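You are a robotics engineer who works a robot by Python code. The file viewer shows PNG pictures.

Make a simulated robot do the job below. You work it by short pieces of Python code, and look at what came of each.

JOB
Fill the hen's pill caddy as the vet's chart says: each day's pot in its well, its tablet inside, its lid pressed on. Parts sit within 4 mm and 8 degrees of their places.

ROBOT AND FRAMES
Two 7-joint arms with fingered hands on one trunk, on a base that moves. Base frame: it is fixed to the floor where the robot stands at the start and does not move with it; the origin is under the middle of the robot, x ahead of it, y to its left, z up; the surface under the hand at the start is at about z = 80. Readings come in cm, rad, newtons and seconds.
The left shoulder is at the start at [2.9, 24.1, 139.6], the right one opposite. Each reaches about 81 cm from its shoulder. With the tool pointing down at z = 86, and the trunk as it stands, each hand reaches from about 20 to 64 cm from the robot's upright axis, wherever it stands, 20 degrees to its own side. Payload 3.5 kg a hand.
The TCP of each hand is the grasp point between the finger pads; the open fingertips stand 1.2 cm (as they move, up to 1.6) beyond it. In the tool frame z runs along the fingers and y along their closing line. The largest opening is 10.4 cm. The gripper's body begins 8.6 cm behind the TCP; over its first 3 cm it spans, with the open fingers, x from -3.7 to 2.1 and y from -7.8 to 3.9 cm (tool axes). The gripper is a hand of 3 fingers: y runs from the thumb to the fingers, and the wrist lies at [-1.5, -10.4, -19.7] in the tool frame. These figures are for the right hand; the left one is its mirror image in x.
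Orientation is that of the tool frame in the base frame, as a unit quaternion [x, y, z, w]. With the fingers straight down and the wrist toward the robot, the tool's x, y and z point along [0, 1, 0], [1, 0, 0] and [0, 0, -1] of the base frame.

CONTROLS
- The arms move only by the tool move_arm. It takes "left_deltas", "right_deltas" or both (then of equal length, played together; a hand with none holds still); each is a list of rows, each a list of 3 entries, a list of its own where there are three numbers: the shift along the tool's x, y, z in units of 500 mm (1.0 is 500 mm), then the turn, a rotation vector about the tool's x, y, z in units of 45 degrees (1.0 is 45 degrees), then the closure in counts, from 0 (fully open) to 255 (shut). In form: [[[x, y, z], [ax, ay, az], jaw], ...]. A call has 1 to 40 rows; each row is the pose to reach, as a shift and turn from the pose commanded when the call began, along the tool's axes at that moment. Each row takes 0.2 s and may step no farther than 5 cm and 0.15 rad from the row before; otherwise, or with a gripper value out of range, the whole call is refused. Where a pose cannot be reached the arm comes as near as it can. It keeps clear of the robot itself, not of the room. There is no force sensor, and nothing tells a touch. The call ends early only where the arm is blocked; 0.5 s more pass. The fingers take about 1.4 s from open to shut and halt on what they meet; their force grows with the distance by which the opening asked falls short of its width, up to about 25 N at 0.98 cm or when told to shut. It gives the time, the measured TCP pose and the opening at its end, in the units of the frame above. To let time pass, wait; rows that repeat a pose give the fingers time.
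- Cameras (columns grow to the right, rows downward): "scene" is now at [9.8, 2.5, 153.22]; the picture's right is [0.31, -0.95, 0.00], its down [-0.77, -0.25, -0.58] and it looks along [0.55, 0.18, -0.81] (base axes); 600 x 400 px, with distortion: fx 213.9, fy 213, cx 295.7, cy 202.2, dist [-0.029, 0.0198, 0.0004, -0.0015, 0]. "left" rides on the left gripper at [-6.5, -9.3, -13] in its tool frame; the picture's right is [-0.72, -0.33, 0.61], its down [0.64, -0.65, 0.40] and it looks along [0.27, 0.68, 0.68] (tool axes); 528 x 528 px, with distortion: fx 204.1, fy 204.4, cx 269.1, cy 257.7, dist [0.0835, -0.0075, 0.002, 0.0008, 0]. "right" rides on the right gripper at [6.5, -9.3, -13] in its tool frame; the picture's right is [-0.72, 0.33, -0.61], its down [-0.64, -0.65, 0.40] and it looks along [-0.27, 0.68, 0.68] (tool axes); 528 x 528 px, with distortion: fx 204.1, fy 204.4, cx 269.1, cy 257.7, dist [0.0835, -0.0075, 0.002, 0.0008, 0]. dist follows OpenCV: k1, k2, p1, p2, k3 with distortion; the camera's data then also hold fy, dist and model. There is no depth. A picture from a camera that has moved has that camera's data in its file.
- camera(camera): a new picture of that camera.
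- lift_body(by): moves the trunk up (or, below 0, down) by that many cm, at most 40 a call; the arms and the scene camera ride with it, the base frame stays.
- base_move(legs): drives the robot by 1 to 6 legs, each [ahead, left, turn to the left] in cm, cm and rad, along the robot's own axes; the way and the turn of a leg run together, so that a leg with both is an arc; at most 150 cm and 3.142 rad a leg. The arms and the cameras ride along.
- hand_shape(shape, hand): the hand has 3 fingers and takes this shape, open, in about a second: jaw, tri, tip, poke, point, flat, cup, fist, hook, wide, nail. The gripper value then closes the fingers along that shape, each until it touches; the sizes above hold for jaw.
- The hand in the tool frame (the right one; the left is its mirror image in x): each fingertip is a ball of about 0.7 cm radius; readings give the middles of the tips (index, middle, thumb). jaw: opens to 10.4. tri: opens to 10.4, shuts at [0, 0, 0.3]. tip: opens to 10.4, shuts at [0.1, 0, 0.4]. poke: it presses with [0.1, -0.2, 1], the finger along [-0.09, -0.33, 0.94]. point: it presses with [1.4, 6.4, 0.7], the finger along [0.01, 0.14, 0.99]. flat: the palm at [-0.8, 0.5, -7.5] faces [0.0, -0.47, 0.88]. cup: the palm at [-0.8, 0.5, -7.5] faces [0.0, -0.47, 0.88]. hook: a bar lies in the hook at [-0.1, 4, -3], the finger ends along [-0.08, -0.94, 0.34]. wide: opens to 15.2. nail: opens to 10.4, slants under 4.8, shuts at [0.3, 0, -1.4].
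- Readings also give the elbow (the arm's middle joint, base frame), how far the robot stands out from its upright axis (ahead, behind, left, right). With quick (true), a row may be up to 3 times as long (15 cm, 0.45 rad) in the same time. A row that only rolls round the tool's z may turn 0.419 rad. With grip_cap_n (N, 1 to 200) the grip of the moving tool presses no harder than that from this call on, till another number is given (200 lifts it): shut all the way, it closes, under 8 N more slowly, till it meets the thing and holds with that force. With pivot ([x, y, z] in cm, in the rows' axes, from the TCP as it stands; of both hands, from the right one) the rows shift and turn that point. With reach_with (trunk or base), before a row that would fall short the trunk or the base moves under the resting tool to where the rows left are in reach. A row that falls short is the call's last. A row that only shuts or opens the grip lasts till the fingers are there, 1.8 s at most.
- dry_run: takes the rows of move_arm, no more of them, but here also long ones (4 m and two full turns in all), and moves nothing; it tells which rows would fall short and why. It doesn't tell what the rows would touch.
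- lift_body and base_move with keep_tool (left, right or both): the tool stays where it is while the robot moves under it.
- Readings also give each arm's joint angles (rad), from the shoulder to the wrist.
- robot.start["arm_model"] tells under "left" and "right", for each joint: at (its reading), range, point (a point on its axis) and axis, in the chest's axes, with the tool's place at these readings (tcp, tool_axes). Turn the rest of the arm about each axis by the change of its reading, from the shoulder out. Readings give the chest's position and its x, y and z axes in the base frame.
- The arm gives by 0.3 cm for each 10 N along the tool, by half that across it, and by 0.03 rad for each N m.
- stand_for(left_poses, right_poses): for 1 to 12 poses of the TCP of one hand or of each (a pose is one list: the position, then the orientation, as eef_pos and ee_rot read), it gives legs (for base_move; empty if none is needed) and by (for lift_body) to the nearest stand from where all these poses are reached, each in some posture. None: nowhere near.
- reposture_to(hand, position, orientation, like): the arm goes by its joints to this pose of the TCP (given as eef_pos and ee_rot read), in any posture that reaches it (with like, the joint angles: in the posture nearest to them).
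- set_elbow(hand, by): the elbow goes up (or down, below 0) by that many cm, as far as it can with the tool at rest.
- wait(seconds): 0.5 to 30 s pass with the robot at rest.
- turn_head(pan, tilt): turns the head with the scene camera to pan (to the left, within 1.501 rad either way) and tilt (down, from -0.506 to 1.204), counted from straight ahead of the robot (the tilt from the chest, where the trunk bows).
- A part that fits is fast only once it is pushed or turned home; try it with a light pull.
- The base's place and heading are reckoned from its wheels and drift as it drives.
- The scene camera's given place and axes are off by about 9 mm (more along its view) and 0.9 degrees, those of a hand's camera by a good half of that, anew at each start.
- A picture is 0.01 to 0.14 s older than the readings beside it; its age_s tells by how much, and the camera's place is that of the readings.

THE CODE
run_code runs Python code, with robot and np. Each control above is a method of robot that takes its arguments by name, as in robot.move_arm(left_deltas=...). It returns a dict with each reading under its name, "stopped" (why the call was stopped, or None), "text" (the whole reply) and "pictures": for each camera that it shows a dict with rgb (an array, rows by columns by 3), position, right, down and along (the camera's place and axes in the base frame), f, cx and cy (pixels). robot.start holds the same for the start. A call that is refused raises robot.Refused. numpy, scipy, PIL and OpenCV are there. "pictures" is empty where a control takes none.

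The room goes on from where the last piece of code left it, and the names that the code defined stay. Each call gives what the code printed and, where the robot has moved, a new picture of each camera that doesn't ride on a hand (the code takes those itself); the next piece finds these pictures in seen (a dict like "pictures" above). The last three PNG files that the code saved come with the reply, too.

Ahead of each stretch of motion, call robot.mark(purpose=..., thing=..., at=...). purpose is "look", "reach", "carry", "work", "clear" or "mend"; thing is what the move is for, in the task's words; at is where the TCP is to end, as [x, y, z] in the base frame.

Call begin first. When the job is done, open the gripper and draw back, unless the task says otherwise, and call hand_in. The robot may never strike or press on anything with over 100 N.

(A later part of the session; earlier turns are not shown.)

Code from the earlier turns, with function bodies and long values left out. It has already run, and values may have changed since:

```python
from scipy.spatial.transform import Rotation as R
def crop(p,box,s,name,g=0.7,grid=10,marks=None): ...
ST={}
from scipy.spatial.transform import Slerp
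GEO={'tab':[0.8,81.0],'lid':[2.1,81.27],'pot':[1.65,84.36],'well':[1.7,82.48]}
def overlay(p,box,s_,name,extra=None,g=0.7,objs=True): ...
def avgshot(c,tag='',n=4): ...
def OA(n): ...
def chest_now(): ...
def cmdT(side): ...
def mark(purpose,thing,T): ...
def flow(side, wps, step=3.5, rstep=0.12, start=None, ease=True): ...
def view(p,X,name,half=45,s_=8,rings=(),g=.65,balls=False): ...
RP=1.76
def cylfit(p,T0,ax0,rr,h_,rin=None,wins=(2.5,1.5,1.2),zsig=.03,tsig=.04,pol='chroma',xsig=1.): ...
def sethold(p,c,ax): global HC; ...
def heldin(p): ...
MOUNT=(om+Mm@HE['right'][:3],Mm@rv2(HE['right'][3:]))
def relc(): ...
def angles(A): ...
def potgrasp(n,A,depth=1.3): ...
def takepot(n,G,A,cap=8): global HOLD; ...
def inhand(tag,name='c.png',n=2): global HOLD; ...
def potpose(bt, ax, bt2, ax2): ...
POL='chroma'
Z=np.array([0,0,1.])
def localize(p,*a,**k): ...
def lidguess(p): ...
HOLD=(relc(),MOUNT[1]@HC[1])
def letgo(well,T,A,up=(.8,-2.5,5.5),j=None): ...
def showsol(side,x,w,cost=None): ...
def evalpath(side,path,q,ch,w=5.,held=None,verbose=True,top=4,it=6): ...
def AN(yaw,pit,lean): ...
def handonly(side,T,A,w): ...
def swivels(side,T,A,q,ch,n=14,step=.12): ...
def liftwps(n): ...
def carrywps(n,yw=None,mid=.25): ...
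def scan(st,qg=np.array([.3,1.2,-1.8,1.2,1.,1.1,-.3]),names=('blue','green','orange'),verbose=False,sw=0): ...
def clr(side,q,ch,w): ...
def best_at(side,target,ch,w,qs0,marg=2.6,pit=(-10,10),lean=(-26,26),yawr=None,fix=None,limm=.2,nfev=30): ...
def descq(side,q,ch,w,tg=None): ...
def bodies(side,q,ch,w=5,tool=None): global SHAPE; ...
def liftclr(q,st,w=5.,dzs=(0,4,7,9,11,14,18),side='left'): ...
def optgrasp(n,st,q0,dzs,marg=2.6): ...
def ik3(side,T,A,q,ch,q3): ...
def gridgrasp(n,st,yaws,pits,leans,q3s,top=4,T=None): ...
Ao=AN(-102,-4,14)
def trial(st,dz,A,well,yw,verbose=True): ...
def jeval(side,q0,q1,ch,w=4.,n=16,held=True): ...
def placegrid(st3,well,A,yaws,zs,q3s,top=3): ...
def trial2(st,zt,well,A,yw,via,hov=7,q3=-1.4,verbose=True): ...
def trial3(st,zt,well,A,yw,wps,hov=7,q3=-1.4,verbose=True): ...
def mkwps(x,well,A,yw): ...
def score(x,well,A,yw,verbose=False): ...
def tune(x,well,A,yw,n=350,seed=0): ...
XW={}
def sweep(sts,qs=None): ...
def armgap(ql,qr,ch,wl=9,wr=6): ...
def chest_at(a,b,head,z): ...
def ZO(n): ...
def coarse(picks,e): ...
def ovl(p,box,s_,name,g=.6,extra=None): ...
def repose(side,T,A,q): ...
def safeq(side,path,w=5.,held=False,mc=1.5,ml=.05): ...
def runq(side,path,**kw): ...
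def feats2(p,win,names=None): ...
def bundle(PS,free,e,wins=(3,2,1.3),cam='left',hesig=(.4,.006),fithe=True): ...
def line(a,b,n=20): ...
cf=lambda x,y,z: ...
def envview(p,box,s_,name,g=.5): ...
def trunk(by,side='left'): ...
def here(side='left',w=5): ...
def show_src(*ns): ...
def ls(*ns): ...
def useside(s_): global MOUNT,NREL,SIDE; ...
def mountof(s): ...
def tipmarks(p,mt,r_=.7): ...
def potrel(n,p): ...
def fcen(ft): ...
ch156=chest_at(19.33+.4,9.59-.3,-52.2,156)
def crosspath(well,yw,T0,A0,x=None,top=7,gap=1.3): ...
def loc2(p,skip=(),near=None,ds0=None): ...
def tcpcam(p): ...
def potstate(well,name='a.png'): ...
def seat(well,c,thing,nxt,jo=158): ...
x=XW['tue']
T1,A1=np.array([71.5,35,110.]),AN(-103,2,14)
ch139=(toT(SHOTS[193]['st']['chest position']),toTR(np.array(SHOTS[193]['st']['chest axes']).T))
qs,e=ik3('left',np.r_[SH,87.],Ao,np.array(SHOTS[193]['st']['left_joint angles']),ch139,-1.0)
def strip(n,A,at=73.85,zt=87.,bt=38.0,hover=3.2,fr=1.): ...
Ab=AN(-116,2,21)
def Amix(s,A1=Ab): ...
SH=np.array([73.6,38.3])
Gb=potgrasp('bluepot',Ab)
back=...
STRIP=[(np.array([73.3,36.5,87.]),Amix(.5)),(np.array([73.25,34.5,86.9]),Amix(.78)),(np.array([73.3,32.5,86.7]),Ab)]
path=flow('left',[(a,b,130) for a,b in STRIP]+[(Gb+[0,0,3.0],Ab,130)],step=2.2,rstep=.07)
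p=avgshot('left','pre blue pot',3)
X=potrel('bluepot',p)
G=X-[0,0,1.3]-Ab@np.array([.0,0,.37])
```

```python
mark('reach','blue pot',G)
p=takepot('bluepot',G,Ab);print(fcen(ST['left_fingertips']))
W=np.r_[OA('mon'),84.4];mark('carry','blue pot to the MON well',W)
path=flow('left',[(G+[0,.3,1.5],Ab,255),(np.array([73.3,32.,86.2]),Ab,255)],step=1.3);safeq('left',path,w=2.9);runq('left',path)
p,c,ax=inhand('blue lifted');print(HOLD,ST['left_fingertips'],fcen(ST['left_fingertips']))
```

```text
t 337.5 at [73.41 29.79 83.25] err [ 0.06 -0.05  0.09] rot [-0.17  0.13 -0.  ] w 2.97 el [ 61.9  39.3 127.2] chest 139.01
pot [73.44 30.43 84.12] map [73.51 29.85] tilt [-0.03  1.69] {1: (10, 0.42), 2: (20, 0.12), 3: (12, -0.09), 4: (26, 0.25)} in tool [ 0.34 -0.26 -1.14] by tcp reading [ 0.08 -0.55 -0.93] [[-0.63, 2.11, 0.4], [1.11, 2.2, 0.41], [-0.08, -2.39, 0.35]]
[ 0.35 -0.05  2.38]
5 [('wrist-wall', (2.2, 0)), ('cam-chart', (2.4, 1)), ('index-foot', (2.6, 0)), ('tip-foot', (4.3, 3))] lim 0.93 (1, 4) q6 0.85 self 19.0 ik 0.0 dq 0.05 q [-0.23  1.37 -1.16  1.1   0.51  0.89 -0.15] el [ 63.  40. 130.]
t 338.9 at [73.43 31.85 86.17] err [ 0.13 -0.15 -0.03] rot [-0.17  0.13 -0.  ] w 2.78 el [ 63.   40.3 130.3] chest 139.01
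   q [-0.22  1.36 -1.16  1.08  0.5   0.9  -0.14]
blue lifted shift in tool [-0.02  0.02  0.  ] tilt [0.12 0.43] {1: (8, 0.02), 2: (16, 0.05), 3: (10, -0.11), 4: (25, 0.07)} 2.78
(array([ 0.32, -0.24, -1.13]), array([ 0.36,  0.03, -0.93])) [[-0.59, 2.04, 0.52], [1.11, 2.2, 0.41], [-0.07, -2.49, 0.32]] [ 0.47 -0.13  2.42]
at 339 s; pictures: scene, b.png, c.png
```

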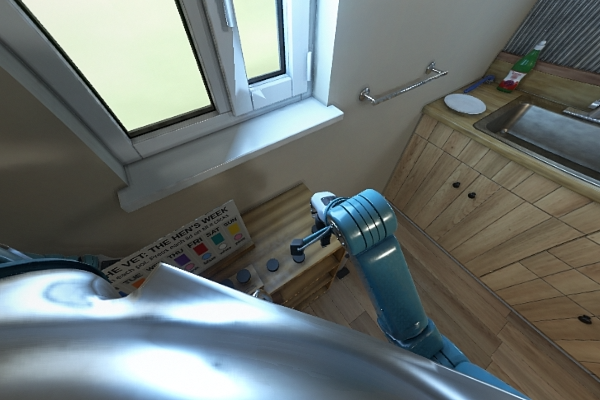

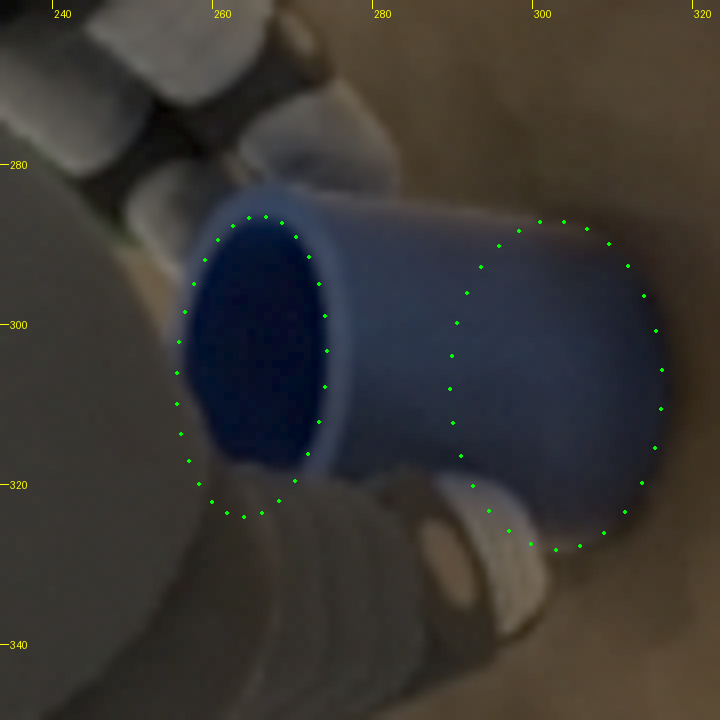

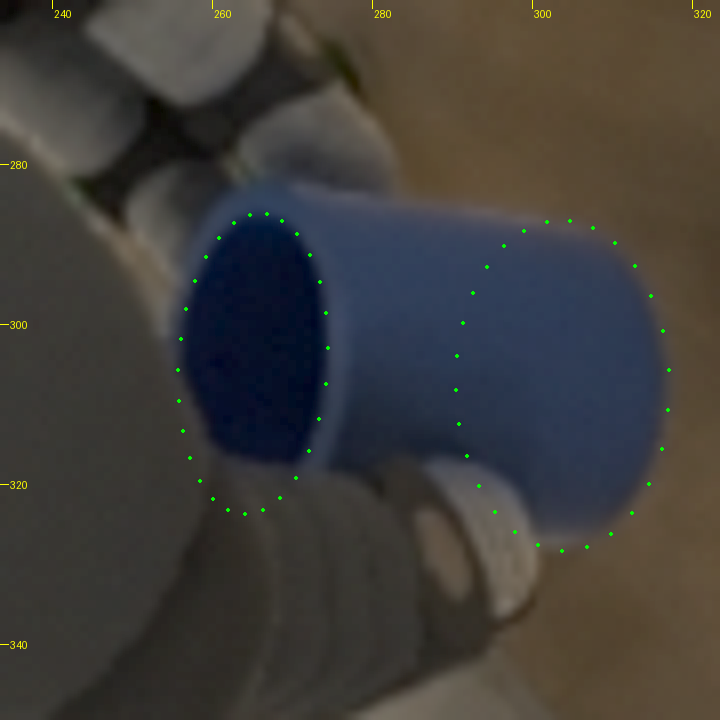

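```python
def fixdepth(dy0=-.05):
    global HC,HOLD
    ft=fcen(ST[SIDE+'_fingertips']);ax=MOUNT[1]@HC[1];rel=relc();want=ft[1]+ax[1]*1.5+dy0;ray_=MOUNT[1]@HC[0];k=(want-rel[1])/ray_[1]
    print('depth change',k*np.linalg.norm(ray_));return k
k=.27/16.9;print(fixdepth());HC=(HC[0]*(1+k),HC[1]);HOLD=(relc(),MOUNT[1]@HC[1]);print(HOLD)
ch156=(np.array([19.6,9.37,156.04]),ch156[1])
for q3 in(-1.55,-1.9):
  q1,e=ik3('left',T1,A1,qs,ch156,q3)
  for yw in(-35,-25,-15,-8):
    for xn in('tue','mon'):
        path,Aw,W=crosspath('mon',yw,T1,A1,x=XW[xn]);print(q3,yw,xn,end=' ');r=evalpath('left',path+[(W+[0,0,-1.1],Aw,255)],q1,ch156,w=2.9,held=True)
```

```text
depth change 0.20435773447612515
0.012217437180104304
(array([ 0.43, -0.1 , -0.94]), array([ 0.36,  0.03, -0.93]))
-1.55 -35 tue 20 [('wrist-knob', (-1.5, 19)), ('load', (2.8, 3)), ('wrist-lwall', (3.1, 13)), ('cam-knob', (3.2, 14))] lim 0.49 (4, 19) q6 0.84 self 10.8 ik 0.0 dq 0.31 q [-0.3   0.51 -1.57  0.53  2.16  1.01 -0.33] el [ 44.  37. 130.]
-1.55 -35 mon 28 [('wrist-knob', (-1.6, 27)), ('elbow-lwall', (1.7, 22)), ('cam-knob', (2.8, 21)), ('load', (2.9, 2))] lim 0.35 (1, 23) q6 0.58 self 10.2 ik 0.0 dq 0.31 q [-0.47  0.46 -0.89  0.53  1.59  0.85 -0.39] el [ 42.  38. 130.]
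-1.55 -25 tue 22 [('wrist-knob', (-0.2, 21)), ('load', (2.9, 3)), ('tip-foot', (3.6, 21)), ('tip-sill', (4.0, 2))] lim 0.47 (5, 18) q6 0.84 self 11.4 ik 0.0 dq 0.26 q [-0.29  0.55 -1.52  0.66  2.31  1.01 -0.39] el [ 46.  37. 130.]
-1.55 -25 mon 29 [('wrist-knob', (-0.2, 28)), ('elbow-lwall', (2.1, 23)), ('load', (3.0, 2)), ('tip-foot', (3.6, 28))] lim 0.33 (1, 24) q6 0.58 self 10.5 ik 0.0 dq 0.26 q [-0.5   0.47 -0.79  0.66  1.78  0.82 -0.52] el [ 42.  39. 131.]
-1.55 -15 tue 23 [('wrist-knob', (2.0, 22)), ('load', (2.8, 3)), ('tip-foot', (3.6, 22)), ('tip-sill', (4.1, 2))] lim 0.33 (5, 19) q6 0.84 self 11.8 ik 0.0 dq 0.23 q [-0.28  0.58 -1.46  0.76  2.47  1.01 -0.44] el [ 47.  37. 130.]
-1.55 -15 mon 31 [('wrist-knob', (2.3, 30)), ('elbow-lwall', (2.4, 25)), ('load', (2.9, 2)), ('tip-foot', (3.6, 30))] lim 0.32 (1, 26) q6 0.58 self 10.5 ik 0.0 dq 0.23 q [-0.52  0.47 -0.71  0.76  1.96  0.81 -0.63] el [ 42.  39. 131.]
-1.55 -8 tue 24 [('load', (2.8, 3)), ('index-foot', (3.4, 23)), ('wrist-knob', (3.7, 23)), ('middle-chart', (4.0, 23))] lim 0.23 (5, 20) q6 0.84 self 12.0 ik 0.0 dq 0.22 q [-0.27  0.59 -1.42  0.81  2.57  1.02 -0.46] el [ 47.  37. 130.]
-1.55 -8 mon 32 [('elbow-lwall', (2.4, 25)), ('load', (2.9, 2)), ('index-foot', (3.4, 31)), ('wrist-knob', (3.9, 24))] lim 0.32 (1, 27) q6 0.58 self 10.4 ik 0.0 dq 0.22 q [-0.53  0.46 -0.65  0.81  2.09  0.81 -0.7 ] el [ 42.  39. 131.]
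-1.9 -35 tue 20 [('wrist-knob', (-1.4, 19)), ('load', (2.8, 3)), ('wrist-lwall', (3.1, 13)), ('cam-knob', (3.2, 14))] lim 0.45 (5, 17) q6 0.81 self 10.7 ik 0.0 dq 0.31 q [-0.22  0.5  -1.87  0.53  2.39  1.07 -0.27] el [ 45.  35. 129.]
-1.9 -35 mon 28 [('wrist-knob', (-1.5, 27)), ('cam-knob', (2.8, 21)), ('load', (2.9, 2)), ('wrist-lwall', (3.6, 22))] lim 0.49 (4, 27) q6 0.6 self 10.7 ik 0.0 dq 0.31 q [-0.35  0.5  -1.37  0.53  2.    0.97 -0.36] el [ 44.  37. 130.]
-1.9 -25 tue 22 [('wrist-knob', (-0.2, 21)), ('load', (2.9, 3)), ('tip-foot', (3.6, 21)), ('tip-sill', (4.0, 2))] lim 0.32 (5, 19) q6 0.81 self 11.3 ik 0.0 dq 0.26 q [-0.19  0.54 -1.82  0.66  2.53  1.07 -0.32] el [ 47.  35. 129.]
-1.9 -25 mon 29 [('wrist-knob', (-0.2, 28)), ('load', (3.0, 2)), ('tip-foot', (3.6, 28)), ('wrist-chart', (4.0, 12))] lim 0.57 (5, 25) q6 0.59 self 11.3 ik 0.0 dq 0.26 q [-0.36  0.54 -1.31  0.66  2.17  0.96 -0.44] el [ 45.  38. 130.]
-1.9 -15 tue 23 [('wrist-knob', (1.9, 22)), ('load', (2.8, 3)), ('tip-foot', (3.6, 22)), ('tip-sill', (4.1, 2))] lim 0.19 (5, 20) q6 0.81 self 11.8 ik 0.0 dq 0.23 q [-0.17  0.58 -1.77  0.76  2.66  1.07 -0.34] el [ 48.  35. 130.]
-1.9 -15 mon 31 [('wrist-knob', (2.1, 30)), ('load', (2.9, 2)), ('tip-foot', (3.6, 30)), ('wrist-chart', (4.1, 12))] lim 0.42 (5, 27) q6 0.59 self 11.6 ik 0.0 dq 0.23 q [-0.36  0.56 -1.25  0.76  2.33  0.97 -0.5 ] el [ 46.  38. 131.]
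-1.9 -8 tue 24 [('load', (2.8, 3)), ('index-foot', (3.4, 23)), ('wrist-knob', (3.6, 23)), ('middle-chart', (4.0, 23))] lim 0.1 (5, 22) q6 0.81 self 12.0 ik 0.0 dq 0.22 q [-0.15  0.59 -1.73  0.81  2.76  1.06 -0.35] el [ 48.  35. 130.]
-1.9 -8 mon 32 [('load', (2.9, 2)), ('index-foot', (3.4, 31)), ('wrist-knob', (3.9, 25)), ('middle-chart', (4.0, 31))] lim 0.32 (5, 28) q6 0.59 self 11.8 ik 0.0 dq 0.22 q [-0.35  0.58 -1.21  0.81  2.44  0.97 -0.53] el [ 46.  38. 131.]
at 339 s; pictures: none, as the robot has not moved
```

```python
path=flow('left',[(STRIP[1][0]*[1,1,0]+[0,0,86.3],STRIP[1][1],255),(STRIP[0][0]*[1,1,0]+[0,0,86.4],STRIP[0][1],255),(np.r_[SH+[.15,0],86.5],Ao,255)],step=2.2,rstep=.07);safeq('left',path,w=2.9,mc=1.8,held=True);runq('left',path);here(w=2.9)
trunk(17);here(w=2.9)
p=avgshot('left','blue up',3);c0,ax0=heldin(p);view(p,c0-1.5*ax0,'c.png',half=45,rings=[(c0[:2],1.43,c0[2])]);print(ST['left_gripper_width'],ST['left_fingertips'])
q0=np.array(ST['left_joint angles']);ch=chest_now();q1,e=ik3('left',T1,A1,q0,ch,-1.55);print(jeval('left',q0,q1,ch,w=2.9)[0])
```

```text
6 [('wrist-wall', (2.5, 0)), ('cam-chart', (2.7, 0)), ('cam-lwall', (3.1, 3)), ('wrist-chart', (3.3, 2))] lim 0.83 (1, 4) q6 0.82 self 19.4 ik 0.0 dq 0.04 q [-0.32  1.43 -1.19  1.1   0.67  0.82 -0.02] el [ 63.  41. 132.]
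t 340.5 at [73.75 38.35 86.47] err [-0.    0.05 -0.03] rot [-0.27 -0.1   0.  ] w 2.78 el [ 63.   40.7 132. ] chest 139.01
   q [-0.32  1.42 -1.18  1.1   0.66  0.82 -0.01]
[('wrist-wall', 3.1), ('cam-lwall', 3.3), ('wrist-lwall', 3.3), ('cam-chart', 3.5), ('wrist-chart', 3.6), ('flange-wall', 3.7)]
trunk 2.7 s moved [ 0.12 -0.08 17.  ] rot [-0.02 -0.11 -0.  ] at [ 73.87  38.27 103.47] q [-0.5   1.4  -0.94  1.1   0.55  0.78  0.05] el [ 61.9  42.2 148.6] chest [ 19.51   9.39 155.98]
[('wrist-wall', 3.0), ('wrist-lwall', 3.2), ('cam-lwall', 3.3), ('flange-wall', 3.6), ('forearm-lwall', 4.1), ('tip-wall', 4.5)]
2.91 [[-0.59, 2.04, 0.52], [1.11, 2.2, 0.41], [0.1, -2.4, 0.33]]
[('wrist-wall', 2.9), ('wrist-lwall', 3.2), ('load', 3.4)]
at 343 s; pictures: scene, c.png
```

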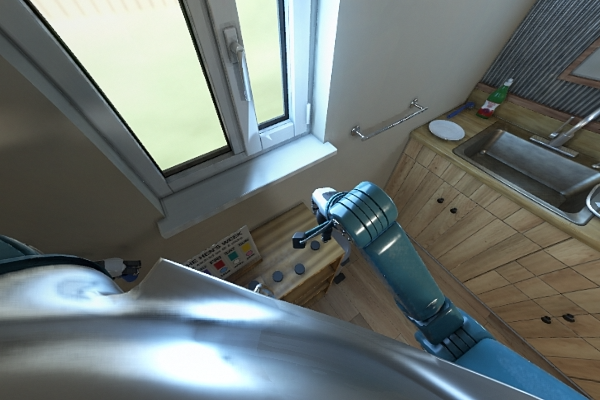

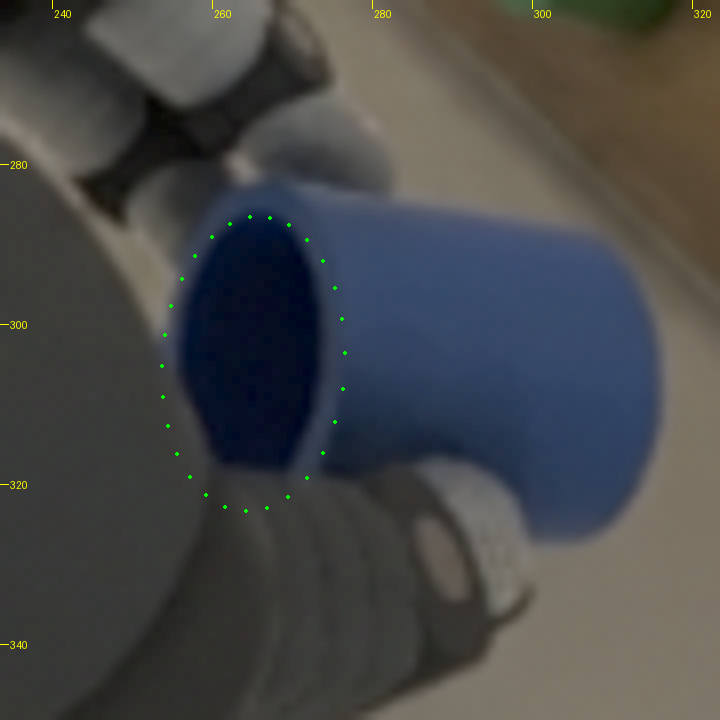

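```python
path,Aw,W=crosspath('mon',-8,T1,A1,x=XW['tue']);r=evalpath('left',path,q1,ch,w=2.9,held=True);assert r['cl']>2.4
repose('left',T1,A1,q1)
path,Aw,W=crosspath('mon',-8,T1,A1,x=XW['tue'],gap=1.1);path=[(a+np.array([.06,-.15,-.1])*min(1,i/10),b,c_) for i,(a,b,c_) in enumerate(path)]
safeq('left',path,w=2.9,held=True,mc=2.4,ml=.12);runq('left',path);here(w=2.9)
p,c0=potstate('mon');c,ax,info=cylfit(p,c0,heldin(p)[1],RP,4.0,GEO['pot'][0],pol=POL,wins=(3,2,1.2),tsig=.1,zsig=.02);print('moved',c-c0,'tilt',np.degrees(ax[:2]),info,'foot',(c-4*ax)[:2]-OA('mon'));overlay(p,(0,0,528,528),2,'b.png')
```

```text
23 [('load', (2.8, 3)), ('wrist-knob', (3.9, 22)), ('tip-sill', (4.1, 2)), ('middle-chart', (4.3, 22))] lim 0.23 (5, 20) q6 0.84 self 13.6 ik 0.0 dq 0.22 q [-0.3   0.71 -1.42  1.04  2.61  1.11 -0.51] el [ 49.  39. 132.]
t 344.6 at [ 71.51  35.01 110.  ] err [ 0.01  0.01 -0.  ] rot [-0.21  0.17 -0.07] q [-0.052, 1.655, -1.524, 1.429, 0.819, 0.867, -0.136] el [ 63.8  41.2 155.7] chest 156.0
23 [('load', (2.8, 3)), ('wrist-knob', (4.0, 22)), ('tip-sill', (4.1, 2)), ('middle-chart', (4.2, 22))] lim 0.24 (5, 20) q6 0.84 self 13.4 ik 0.0 dq 0.22 q [-0.31  0.7  -1.39  1.01  2.59  1.1  -0.52] el [ 49.  39. 132.]
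t 349.7 at [53.58 42.75 86.43] err [ 0.1  -0.03  0.01] rot [-0.26  0.08 -0.08] w 2.67 el [ 49.   38.6 132.2] chest 156.05
   q [-0.31  0.7  -1.38  1.01  2.58  1.09 -0.52]
[('tip-caddy', 2.9), ('wrist-knob', 4.0), ('index-caddy', 4.0), ('thumb-caddy', 4.2), ('middle-chart', 4.2), ('index-chart', 4.3)]
loc [ 0.1   0.22  0.35  0.11 -0.03 -0.03] ['wed 0.20', 'p_tue 0.17']
top by hold [53.45 42.95 87.52] foot off [ 0.14 -0.06] gap 1.07 tcp by cam - cmd [0.08 0.09 0.07] [[-0.59, 2.04, 0.52], [1.03, 2.04, 0.39], [0.1, -2.4, 0.33]]
moved [-0.06 -0.03  0.  ] tilt [-1.   -2.02] {1: (8, -0.08), 2: (20, -0.07), 3: (10, 0.11), 4: (20, 0.0)} foot [0.16 0.05]
at 350 s; pictures: scene, a.png, b.png
```

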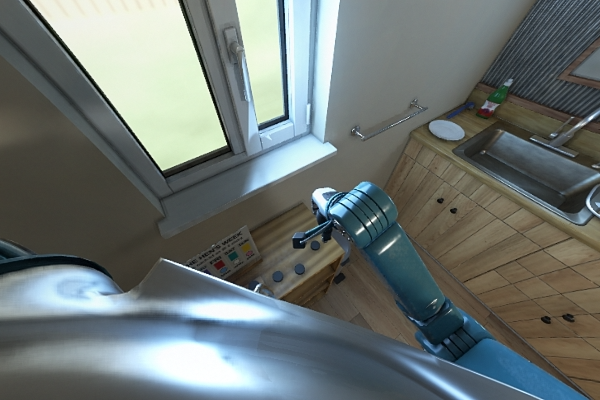

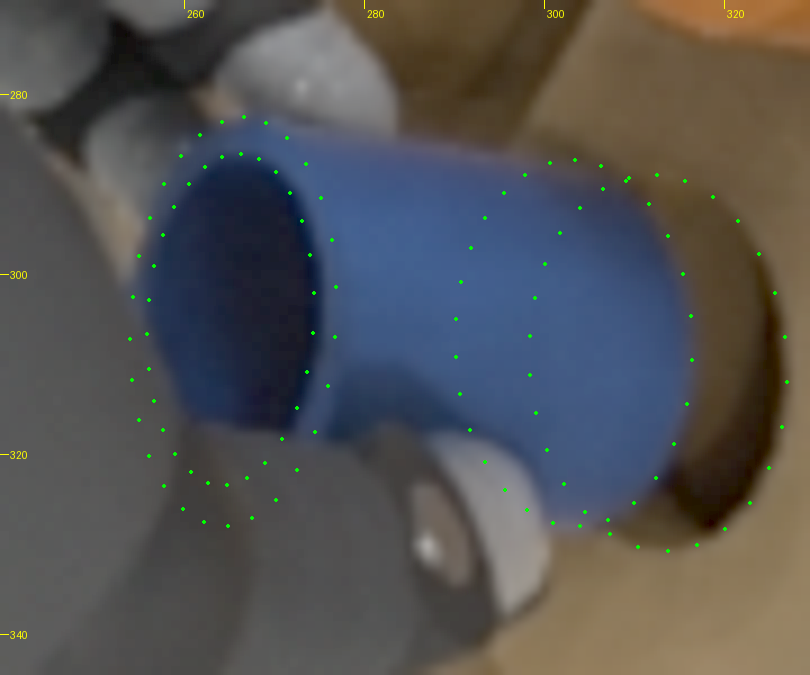

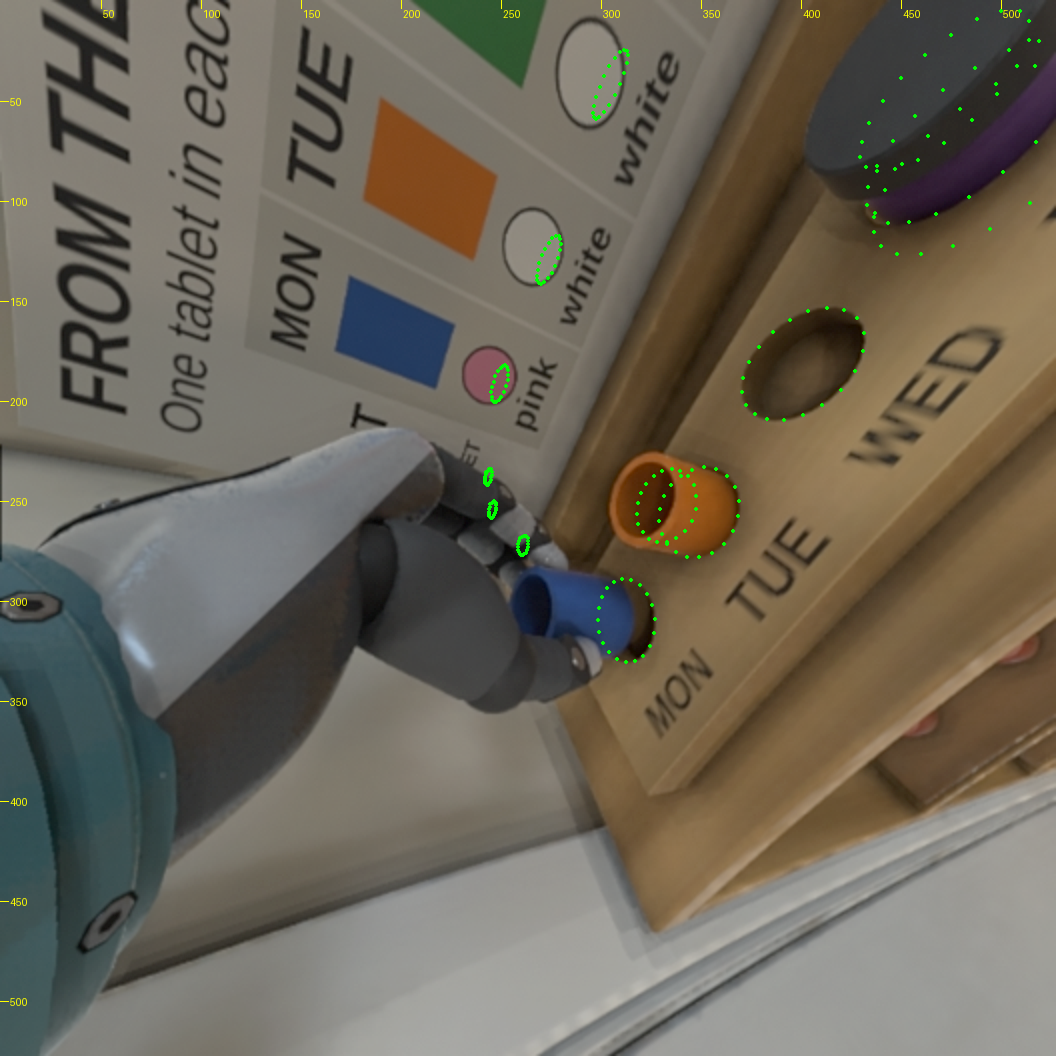

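```python
def toward(well,c,ax,gap_to,bias=(0,0),lev=True):
    T,A=cmdT(SIDE);bt=c-4*ax
    if lev and np.linalg.norm(ax[:2])>.01: return potpose(bt,ax,np.r_[OA(well)+bias,82.45+gap_to],Z)
    return T+np.r_[OA(well)+bias,82.45+gap_to]-bt,A,255
sethold(p,c,ax)
Tn,An,_=toward('mon',c,ax,.12);T,A=cmdT('left');print(Tn-T,angles(An))
runq('left',[((T+Tn)/2+np.r_[(Tn-T)[:2]*.3,0],An,255),(Tn,An,255)])
p,c0=potstate('mon');crop(p,(285,275,335,340),12,'b.png',g=.5)
```

```text
[-0.11  0.06 -0.95] [-7.95  1.02 18.91]
t 350.5 at [53.48 42.79 85.54] err [ 0.1  -0.04  0.07] rot [ 0.07  0.15 -0.05] w 2.8 el [ 48.6  38.4 131.5] chest 156.05
   q [-0.3   0.67 -1.39  0.94  2.54  1.02 -0.46]
loc [ 0.22  0.19  0.18  0.1  -0.01 -0.04] ['wed 0.20', 'p_tue 0.20']
top by hold [53.22 43.04 86.62] foot off [-0.09  0.05] gap 0.17 tcp by cam - cmd [0.   0.12 0.11] [[-0.59, 2.04, 0.52], [1.03, 2.04, 0.39], [0.1, -2.4, 0.33]]
at 350 s; pictures: scene, a.png, b.png
```

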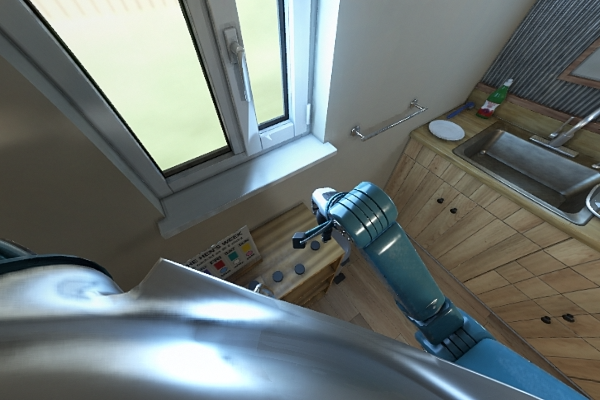

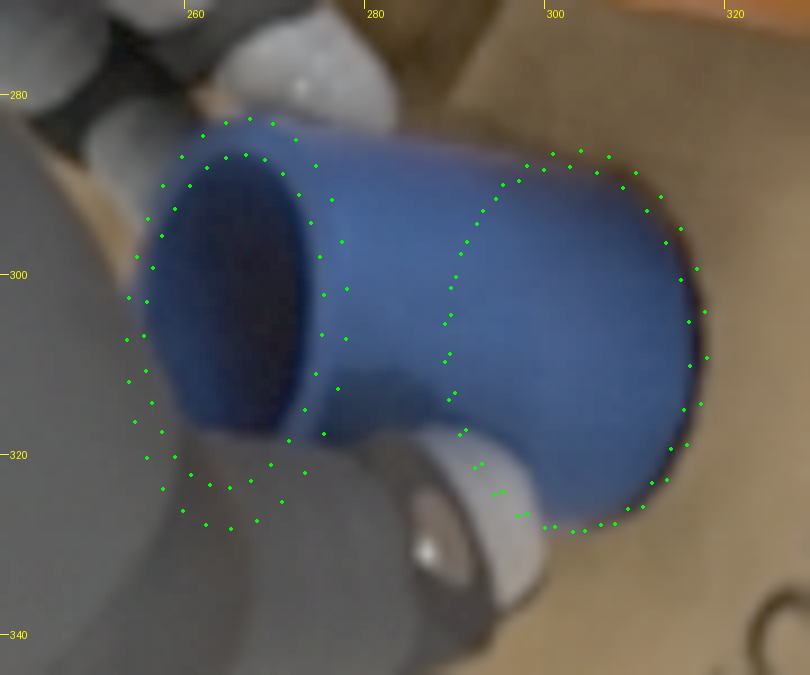

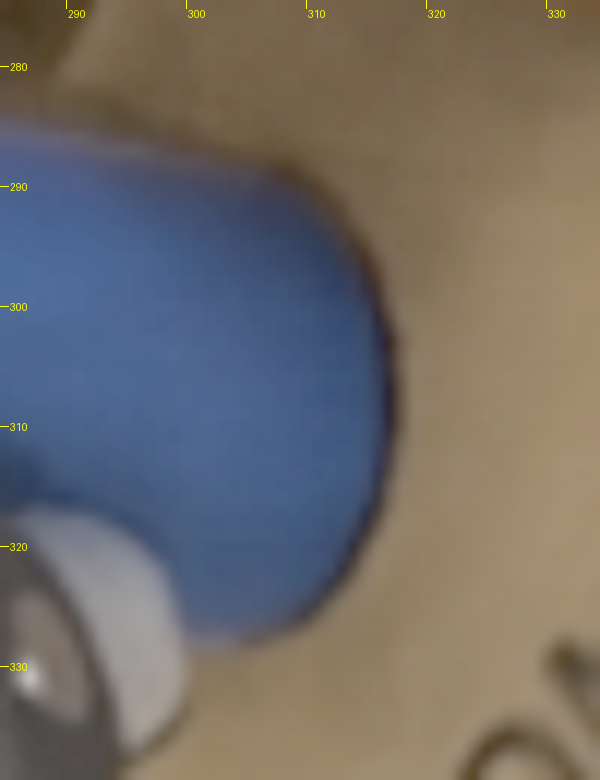

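```python
T,A=cmdT('left');Tq=T+[.06,-.05,-.17]
runq('left',[(Tq+[0,0,.1],A,255),(Tq+[0,0,-.05],A,255),(Tq+[0,0,-.25],A,255),(Tq+[0,0,-.5],A,255)])
p,c0=potstate('mon')
```

```text
t 351.6 at [53.34 42.68 85.  ] err [-0.1 -0.1  0.2] rot [ 0.16  0.22 -0.03] w 2.88 el [ 47.9  37.8 131.1] chest 156.16
   q [-0.3   0.64 -1.39  0.89  2.54  1.   -0.45]
loc [ 0.12  0.25  0.13  0.06 -0.07  0.06] ['wed 0.11']
top by hold [53.2  42.88 86.  ] foot off [-0.09 -0.11] gap -0.45 tcp by cam - cmd [-0.07  0.02  0.16] [[-0.59, 2.04, 0.52], [1.03, 2.04, 0.39], [0.1, -2.4, 0.33]]
at 352 s; pictures: scene, a.png
```

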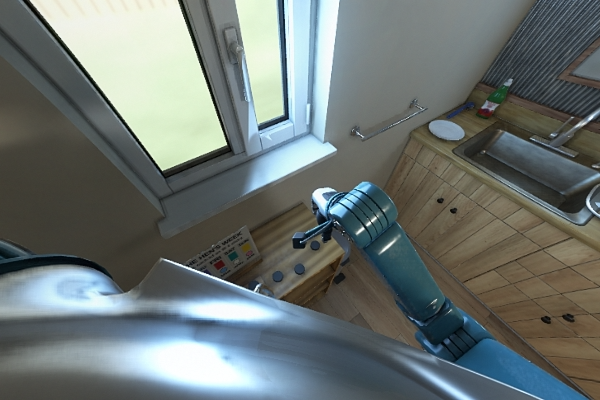

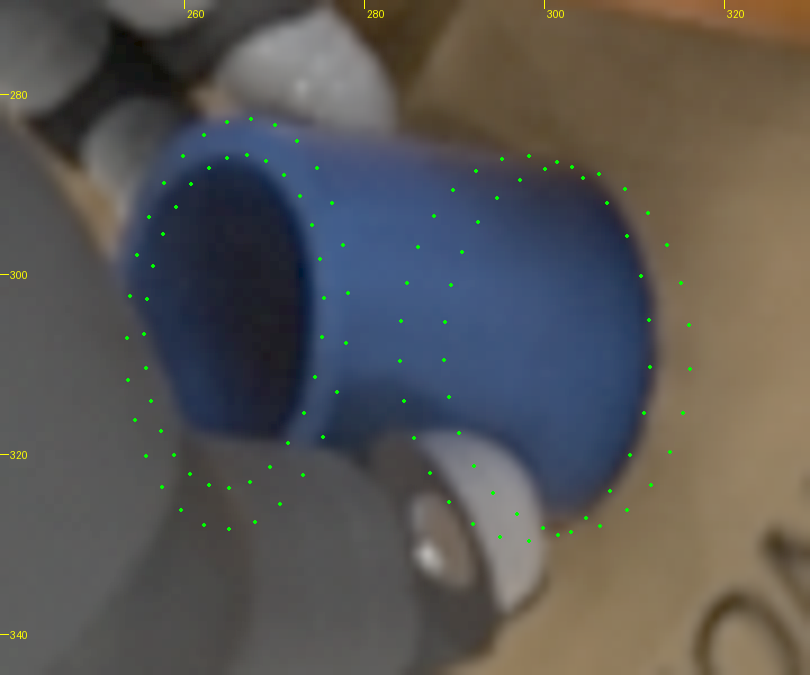

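```python
T,A=cmdT('left');runq('left',[(T+[-.1,-.06,0],A,255),(T+[-.12,-.07,-.1],A,255),(T+[-.12,-.07,-.25],A,255)])
p,c0=potstate('mon')
```

```text
t 352.7 at [53.15 42.81 84.55] err [-0.17  0.1  -0.  ] rot [ 0.    0.24 -0.03] w 2.86 el [ 47.6  37.6 130.7] chest 156.04
   q [-0.3   0.62 -1.39  0.85  2.53  0.99 -0.44]
loc [ 0.18  0.21  0.26  0.1  -0.01 -0.01] ['wed 0.20', 'p_tue 0.11']
top by hold [53.11 42.92 85.68] foot off [-0.2  -0.07] gap -0.77 tcp by cam - cmd [-0.04  0.13  0.09] [[-0.59, 2.04, 0.52], [1.03, 2.04, 0.39], [0.1, -2.4, 0.33]]
at 353 s; pictures: scene, a.png
```

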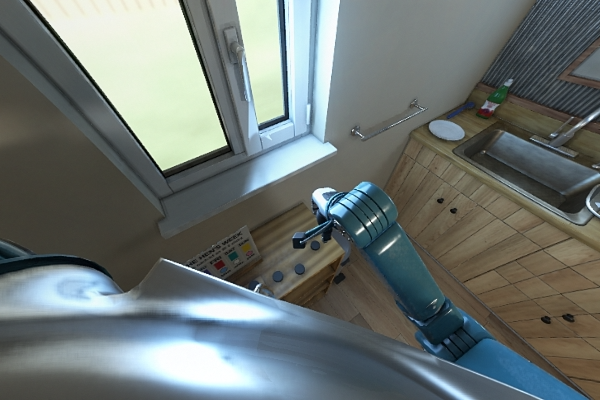

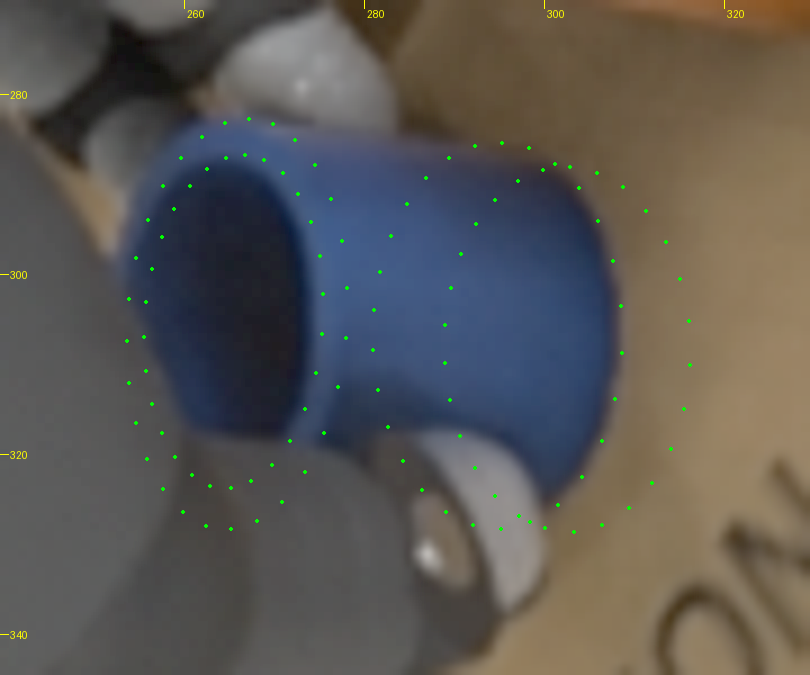

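```python
p=seat('mon',np.r_[OA('mon')-[.06,0],c0[2]],'blue pot',np.array([0,-.8,7.]))
```

```text
t 353.6 at [53.28 42.65 84.12] err [-0.06 -0.06 -0.02] rot [ 0.    0.24 -0.03] w 2.86 el [ 47.   36.9 130.5] chest 156.04
t 356.1 at [53.29 41.79 91.22] err [-0.05 -0.12  0.08] rot [-0.09  0.17 -0.05] w 4.83 el [ 52.2  41.3 135.8] chest 156.06
   q [-0.37  0.88 -1.36  1.37  2.6   1.21 -0.58]
loc [ 0.14  0.26  0.12  0.09 -0.06  0.04] ['wed 0.11', 'p_tue 0.11']
placed (array([53.26, 43.06, 85.33]), 48, 0.1) (array([53.29, 43.09, 85.28]), 48, 0.09) well [53.3  43.01]
at 356 s; pictures: scene, b.png
```

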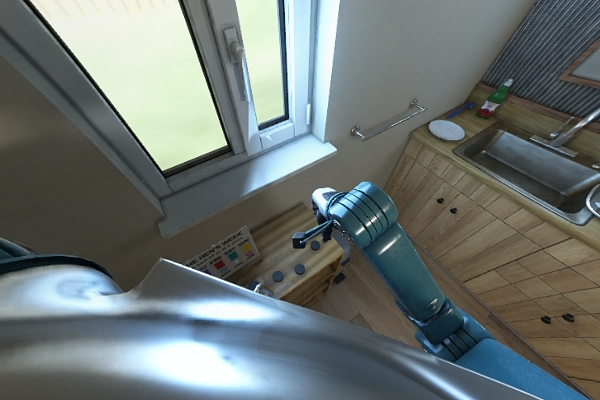

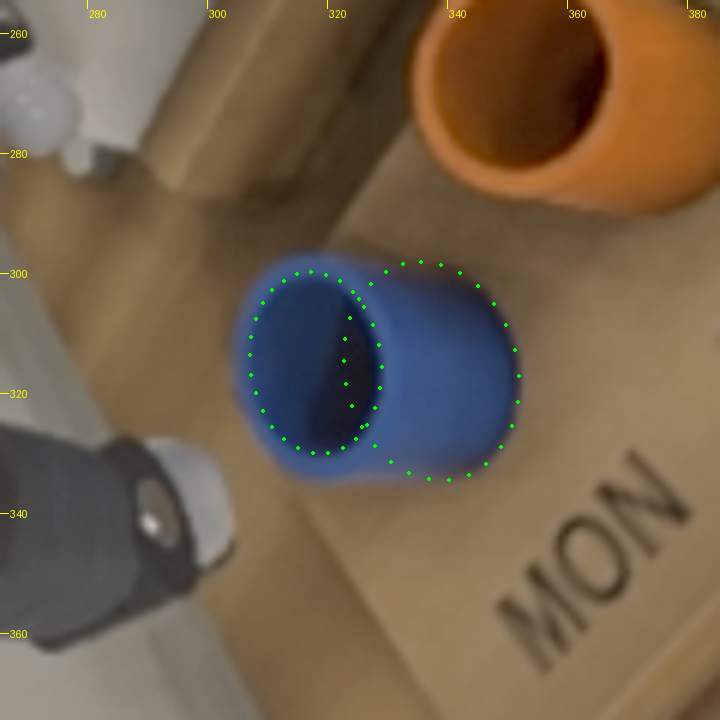

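```python
Ag=AN(-116,0,21.5);Gg=potgrasp('green',Ag);mark('reach','green pot',Gg)
back=flow('left',[(x[6:9],AN(*x[9:12]),130),(x[0:3],AN(*x[3:6]),130),(T1,A1,130),(np.r_[SH,104.],Ao,130)],step=4.2,rstep=.135)
safeq('left',back,mc=2.5);runq('left',back)
trunk(-17);here()
gpath=flow('left',[(a,b,130) for a,b in STRIP]+[(np.array([73.5,26,86.6]),AN(-116,1,21.3),130),(Gg+[0,0,3.0],Ag,130)],step=2.6,rstep=.07);r=safeq('left',gpath,mc=1.6)
evalpath('left',flow('left',[(Gg,Ag,130)],start=(Gg+[0,0,3],Ag,130),step=1),r['qs'][-1],chest_now(),top=6);print([ (k,v) for k,v in r['ws']])
```

```text
20 [('wrist-wall', (3.3, 19)), ('cam-lwall', (3.4, 19)), ('wrist-lwall', (3.5, 18)), ('tip-chart', (4.1, 13))] lim 0.33 (5, 0) q6 0.83 self 15.7 ik 0.0 dq 0.23 q [ 0.01  1.45 -1.59  1.13  0.76  0.83 -0.05] el [ 63.  41. 150.]
t 360.7 at [ 73.44  38.33 103.94] err [-0.16  0.03 -0.06] rot [-0.05 -0.15  0.03] w 4.95 el [ 62.9  40.8 149.8] chest 156.06
   q [-0.04  1.45 -1.53  1.13  0.75  0.83 -0.05]
trunk 2.6 s moved [  0.21  -0.07 -16.86] rot [-0.12 -0.09 -0.13] at [73.65 38.26 87.08] q [-0.31  1.45 -1.21  1.13  0.7   0.82 -0.04] el [ 63.   40.8 132.7] chest [ 19.99   8.66 139.03]
[('cam-chart', 3.3), ('wrist-wall', 3.3), ('cam-lwall', 3.4), ('wrist-lwall', 3.4), ('wrist-chart', 3.6), ('flange-wall', 3.8)]
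10 [('cam-chart', (1.8, 7)), ('wrist-wall', (2.1, 9)), ('cam-lwall', (3.2, 0)), ('wrist-chart', (3.4, 2))] lim 0.84 (1, 0) q6 0.51 self 19.4 ik 0.0 dq 0.09 q [-0.01  1.38 -1.13  1.37  0.36  0.51 -0.02] el [ 64.  39. 131.]
4 [('cam-chart', (1.8, 0)), ('index-foot', (1.9, 3)), ('wrist-wall', (2.1, 0)), ('tip-foot', (3.4, 0))] lim 1.15 (1, 0) q6 0.51 self 18.9 ik 0.0 dq 0.05 q [ 0.03  1.28 -1.16  1.23  0.3   0.54  0.01] el [ 63.  38. 128.]
[('cam-chart', (1.8, 7)), ('wrist-wall', (2.1, 9)), ('cam-lwall', (3.2, 0)), ('wrist-chart', (3.4, 2))]
at 363 s; pictures: scene
```

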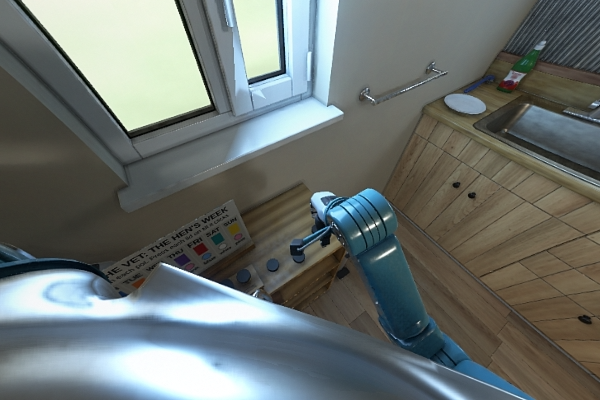

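```python
runq('left',gpath);here()
p=avgshot('left','pre green pot',3);X=potrel('green',p);view(p,np.r_[OA('green'),83],'a.png',half=50,s_=7,rings=[(OA('green'),*GEO['pot'])])
overlay(p,(0,0,528,528),2,'b.png',objs=False)
G=X-[0,0,1.3]-Ag@np.array([.0,0,.37]);print(G,Gg);r=safeq('left',flow('left',[(G,Ag,130)],step=1.4))
```

```text
t 365.7 at [73.81 21.06 85.92] err [ 0.01 -0.04 -0.24] rot [0.09 0.39 0.14] w 4.95 el [ 64.   39.2 131. ] chest 139.02
   q [-0.01  1.38 -1.12  1.36  0.34  0.5   0.  ]
[('cam-chart', 1.8), ('wrist-wall', 2.0), ('wrist-chart', 2.8), ('index-chart', 2.8), ('palm-chart', 2.8), ('flange-wall', 3.2)]
green [74.01 21.01 84.16] {1: (10, -0.09), 2: (9, -0.22), 3: (20, -0.02), 4: (48, -0.07)} ds [ 0.07 -0.11  0.13] rel [-0.47  0.15  1.89] top in cmd coords [73.97 20.85 84.22]
[73.84 20.91 83.27] [73.8  21.1  83.16]
4 [('cam-chart', (1.8, 0)), ('index-foot', (1.9, 3)), ('wrist-wall', (2.1, 0)), ('tip-foot', (3.4, 0))] lim 1.14 (1, 0) q6 0.51 self 18.9 ik 0.0 dq 0.05 q [ 0.02  1.28 -1.14  1.24  0.29  0.54  0.02] el [ 63.  38. 128.]
at 366 s; pictures: scene, a.png, b.png
```

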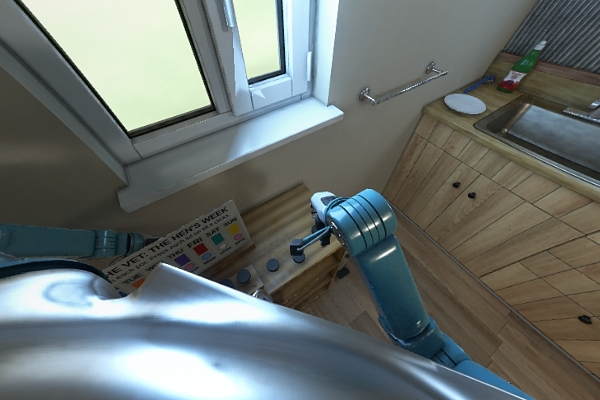

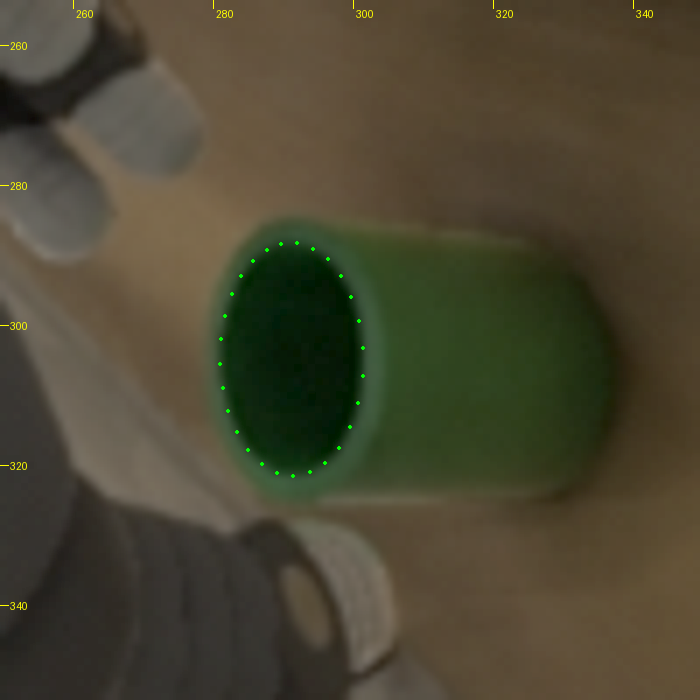

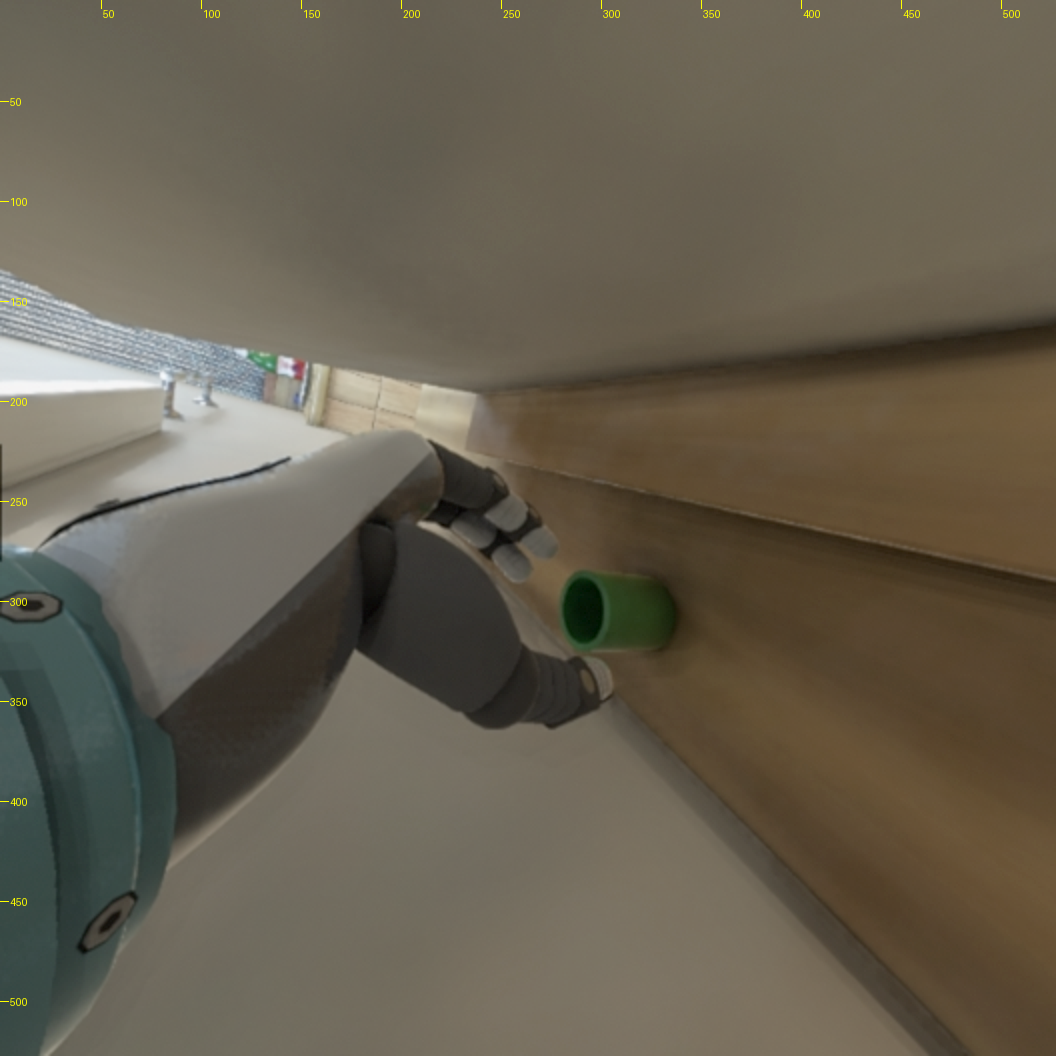

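```python
G=G+[0,0,-.07];mark('reach','green pot',G)
p=takepot('green',G,Ag);print(fcen(ST['left_fingertips']))
W=np.r_[OA('wed'),84.4];mark('carry','green pot to the WED well',W)
path=flow('left',[(G+[0,.3,1.5],Ag,255),(np.array([73.7,23.2,86.2]),Ag,255)],step=1.3);safeq('left',path,w=2.9);runq('left',path)
p,c,ax=inhand('green lifted');print(HOLD,ST['left_fingertips'],fcen(ST['left_fingertips']));fixdepth()
```

```text
t 368.1 at [73.75 20.91 83.1 ] err [-0.09  0.   -0.1 ] rot [0.09 0.39 0.14] w 2.99 el [ 63.3  38.1 127.3] chest 139.02
pot [74.01 21.56 84.15] map [74.02 20.99] tilt [-1.45 -0.09] {1: (8, -0.16), 2: (7, 0.07), 3: (5, 0.22), 4: (23, -0.0)} in tool [ 0.56 -0.39 -1.13] by tcp reading [ 0.33 -0.69 -1.  ] [[-0.59, 1.97, 0.4], [1.09, 2.12, 0.25], [0.02, -2.53, 0.22]]
[ 0.45 -0.18  2.39]
5 [('cam-chart', (1.8, 3)), ('wrist-wall', (2.1, 0)), ('index-foot', (2.5, 0)), ('tip-foot', (4.1, 3))] lim 1.07 (1, 4) q6 0.52 self 19.0 ik 0.0 dq 0.04 q [-0.09  1.4  -1.1   1.34  0.4   0.56 -0.06] el [ 64.  39. 131.]
t 369.5 at [73.79 23.18 86.08] err [ 0.09 -0.02 -0.12] rot [-0.04  0.43  0.23] w 2.81 el [ 64.   39.4 131.1] chest 139.02
   q [-0.08  1.39 -1.1   1.34  0.39  0.56 -0.05]
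green lifted shift in tool [0.   0.15 0.02] tilt [-2.53  1.18] {1: (7, -0.11), 2: (20, 0.1), 3: (10, 0.29), 4: (24, 0.09)} 2.81
(array([ 0.56, -0.24, -1.11]), array([ 0.32,  0.  , -0.95])) [[-0.59, 1.97, 0.4], [1.12, 2.08, 0.33], [-0.02, -2.34, 0.36]] [ 0.4  -0.09  2.29]
depth change 0.2035238300923238
at 370 s; pictures: scene, b.png, c.png
```

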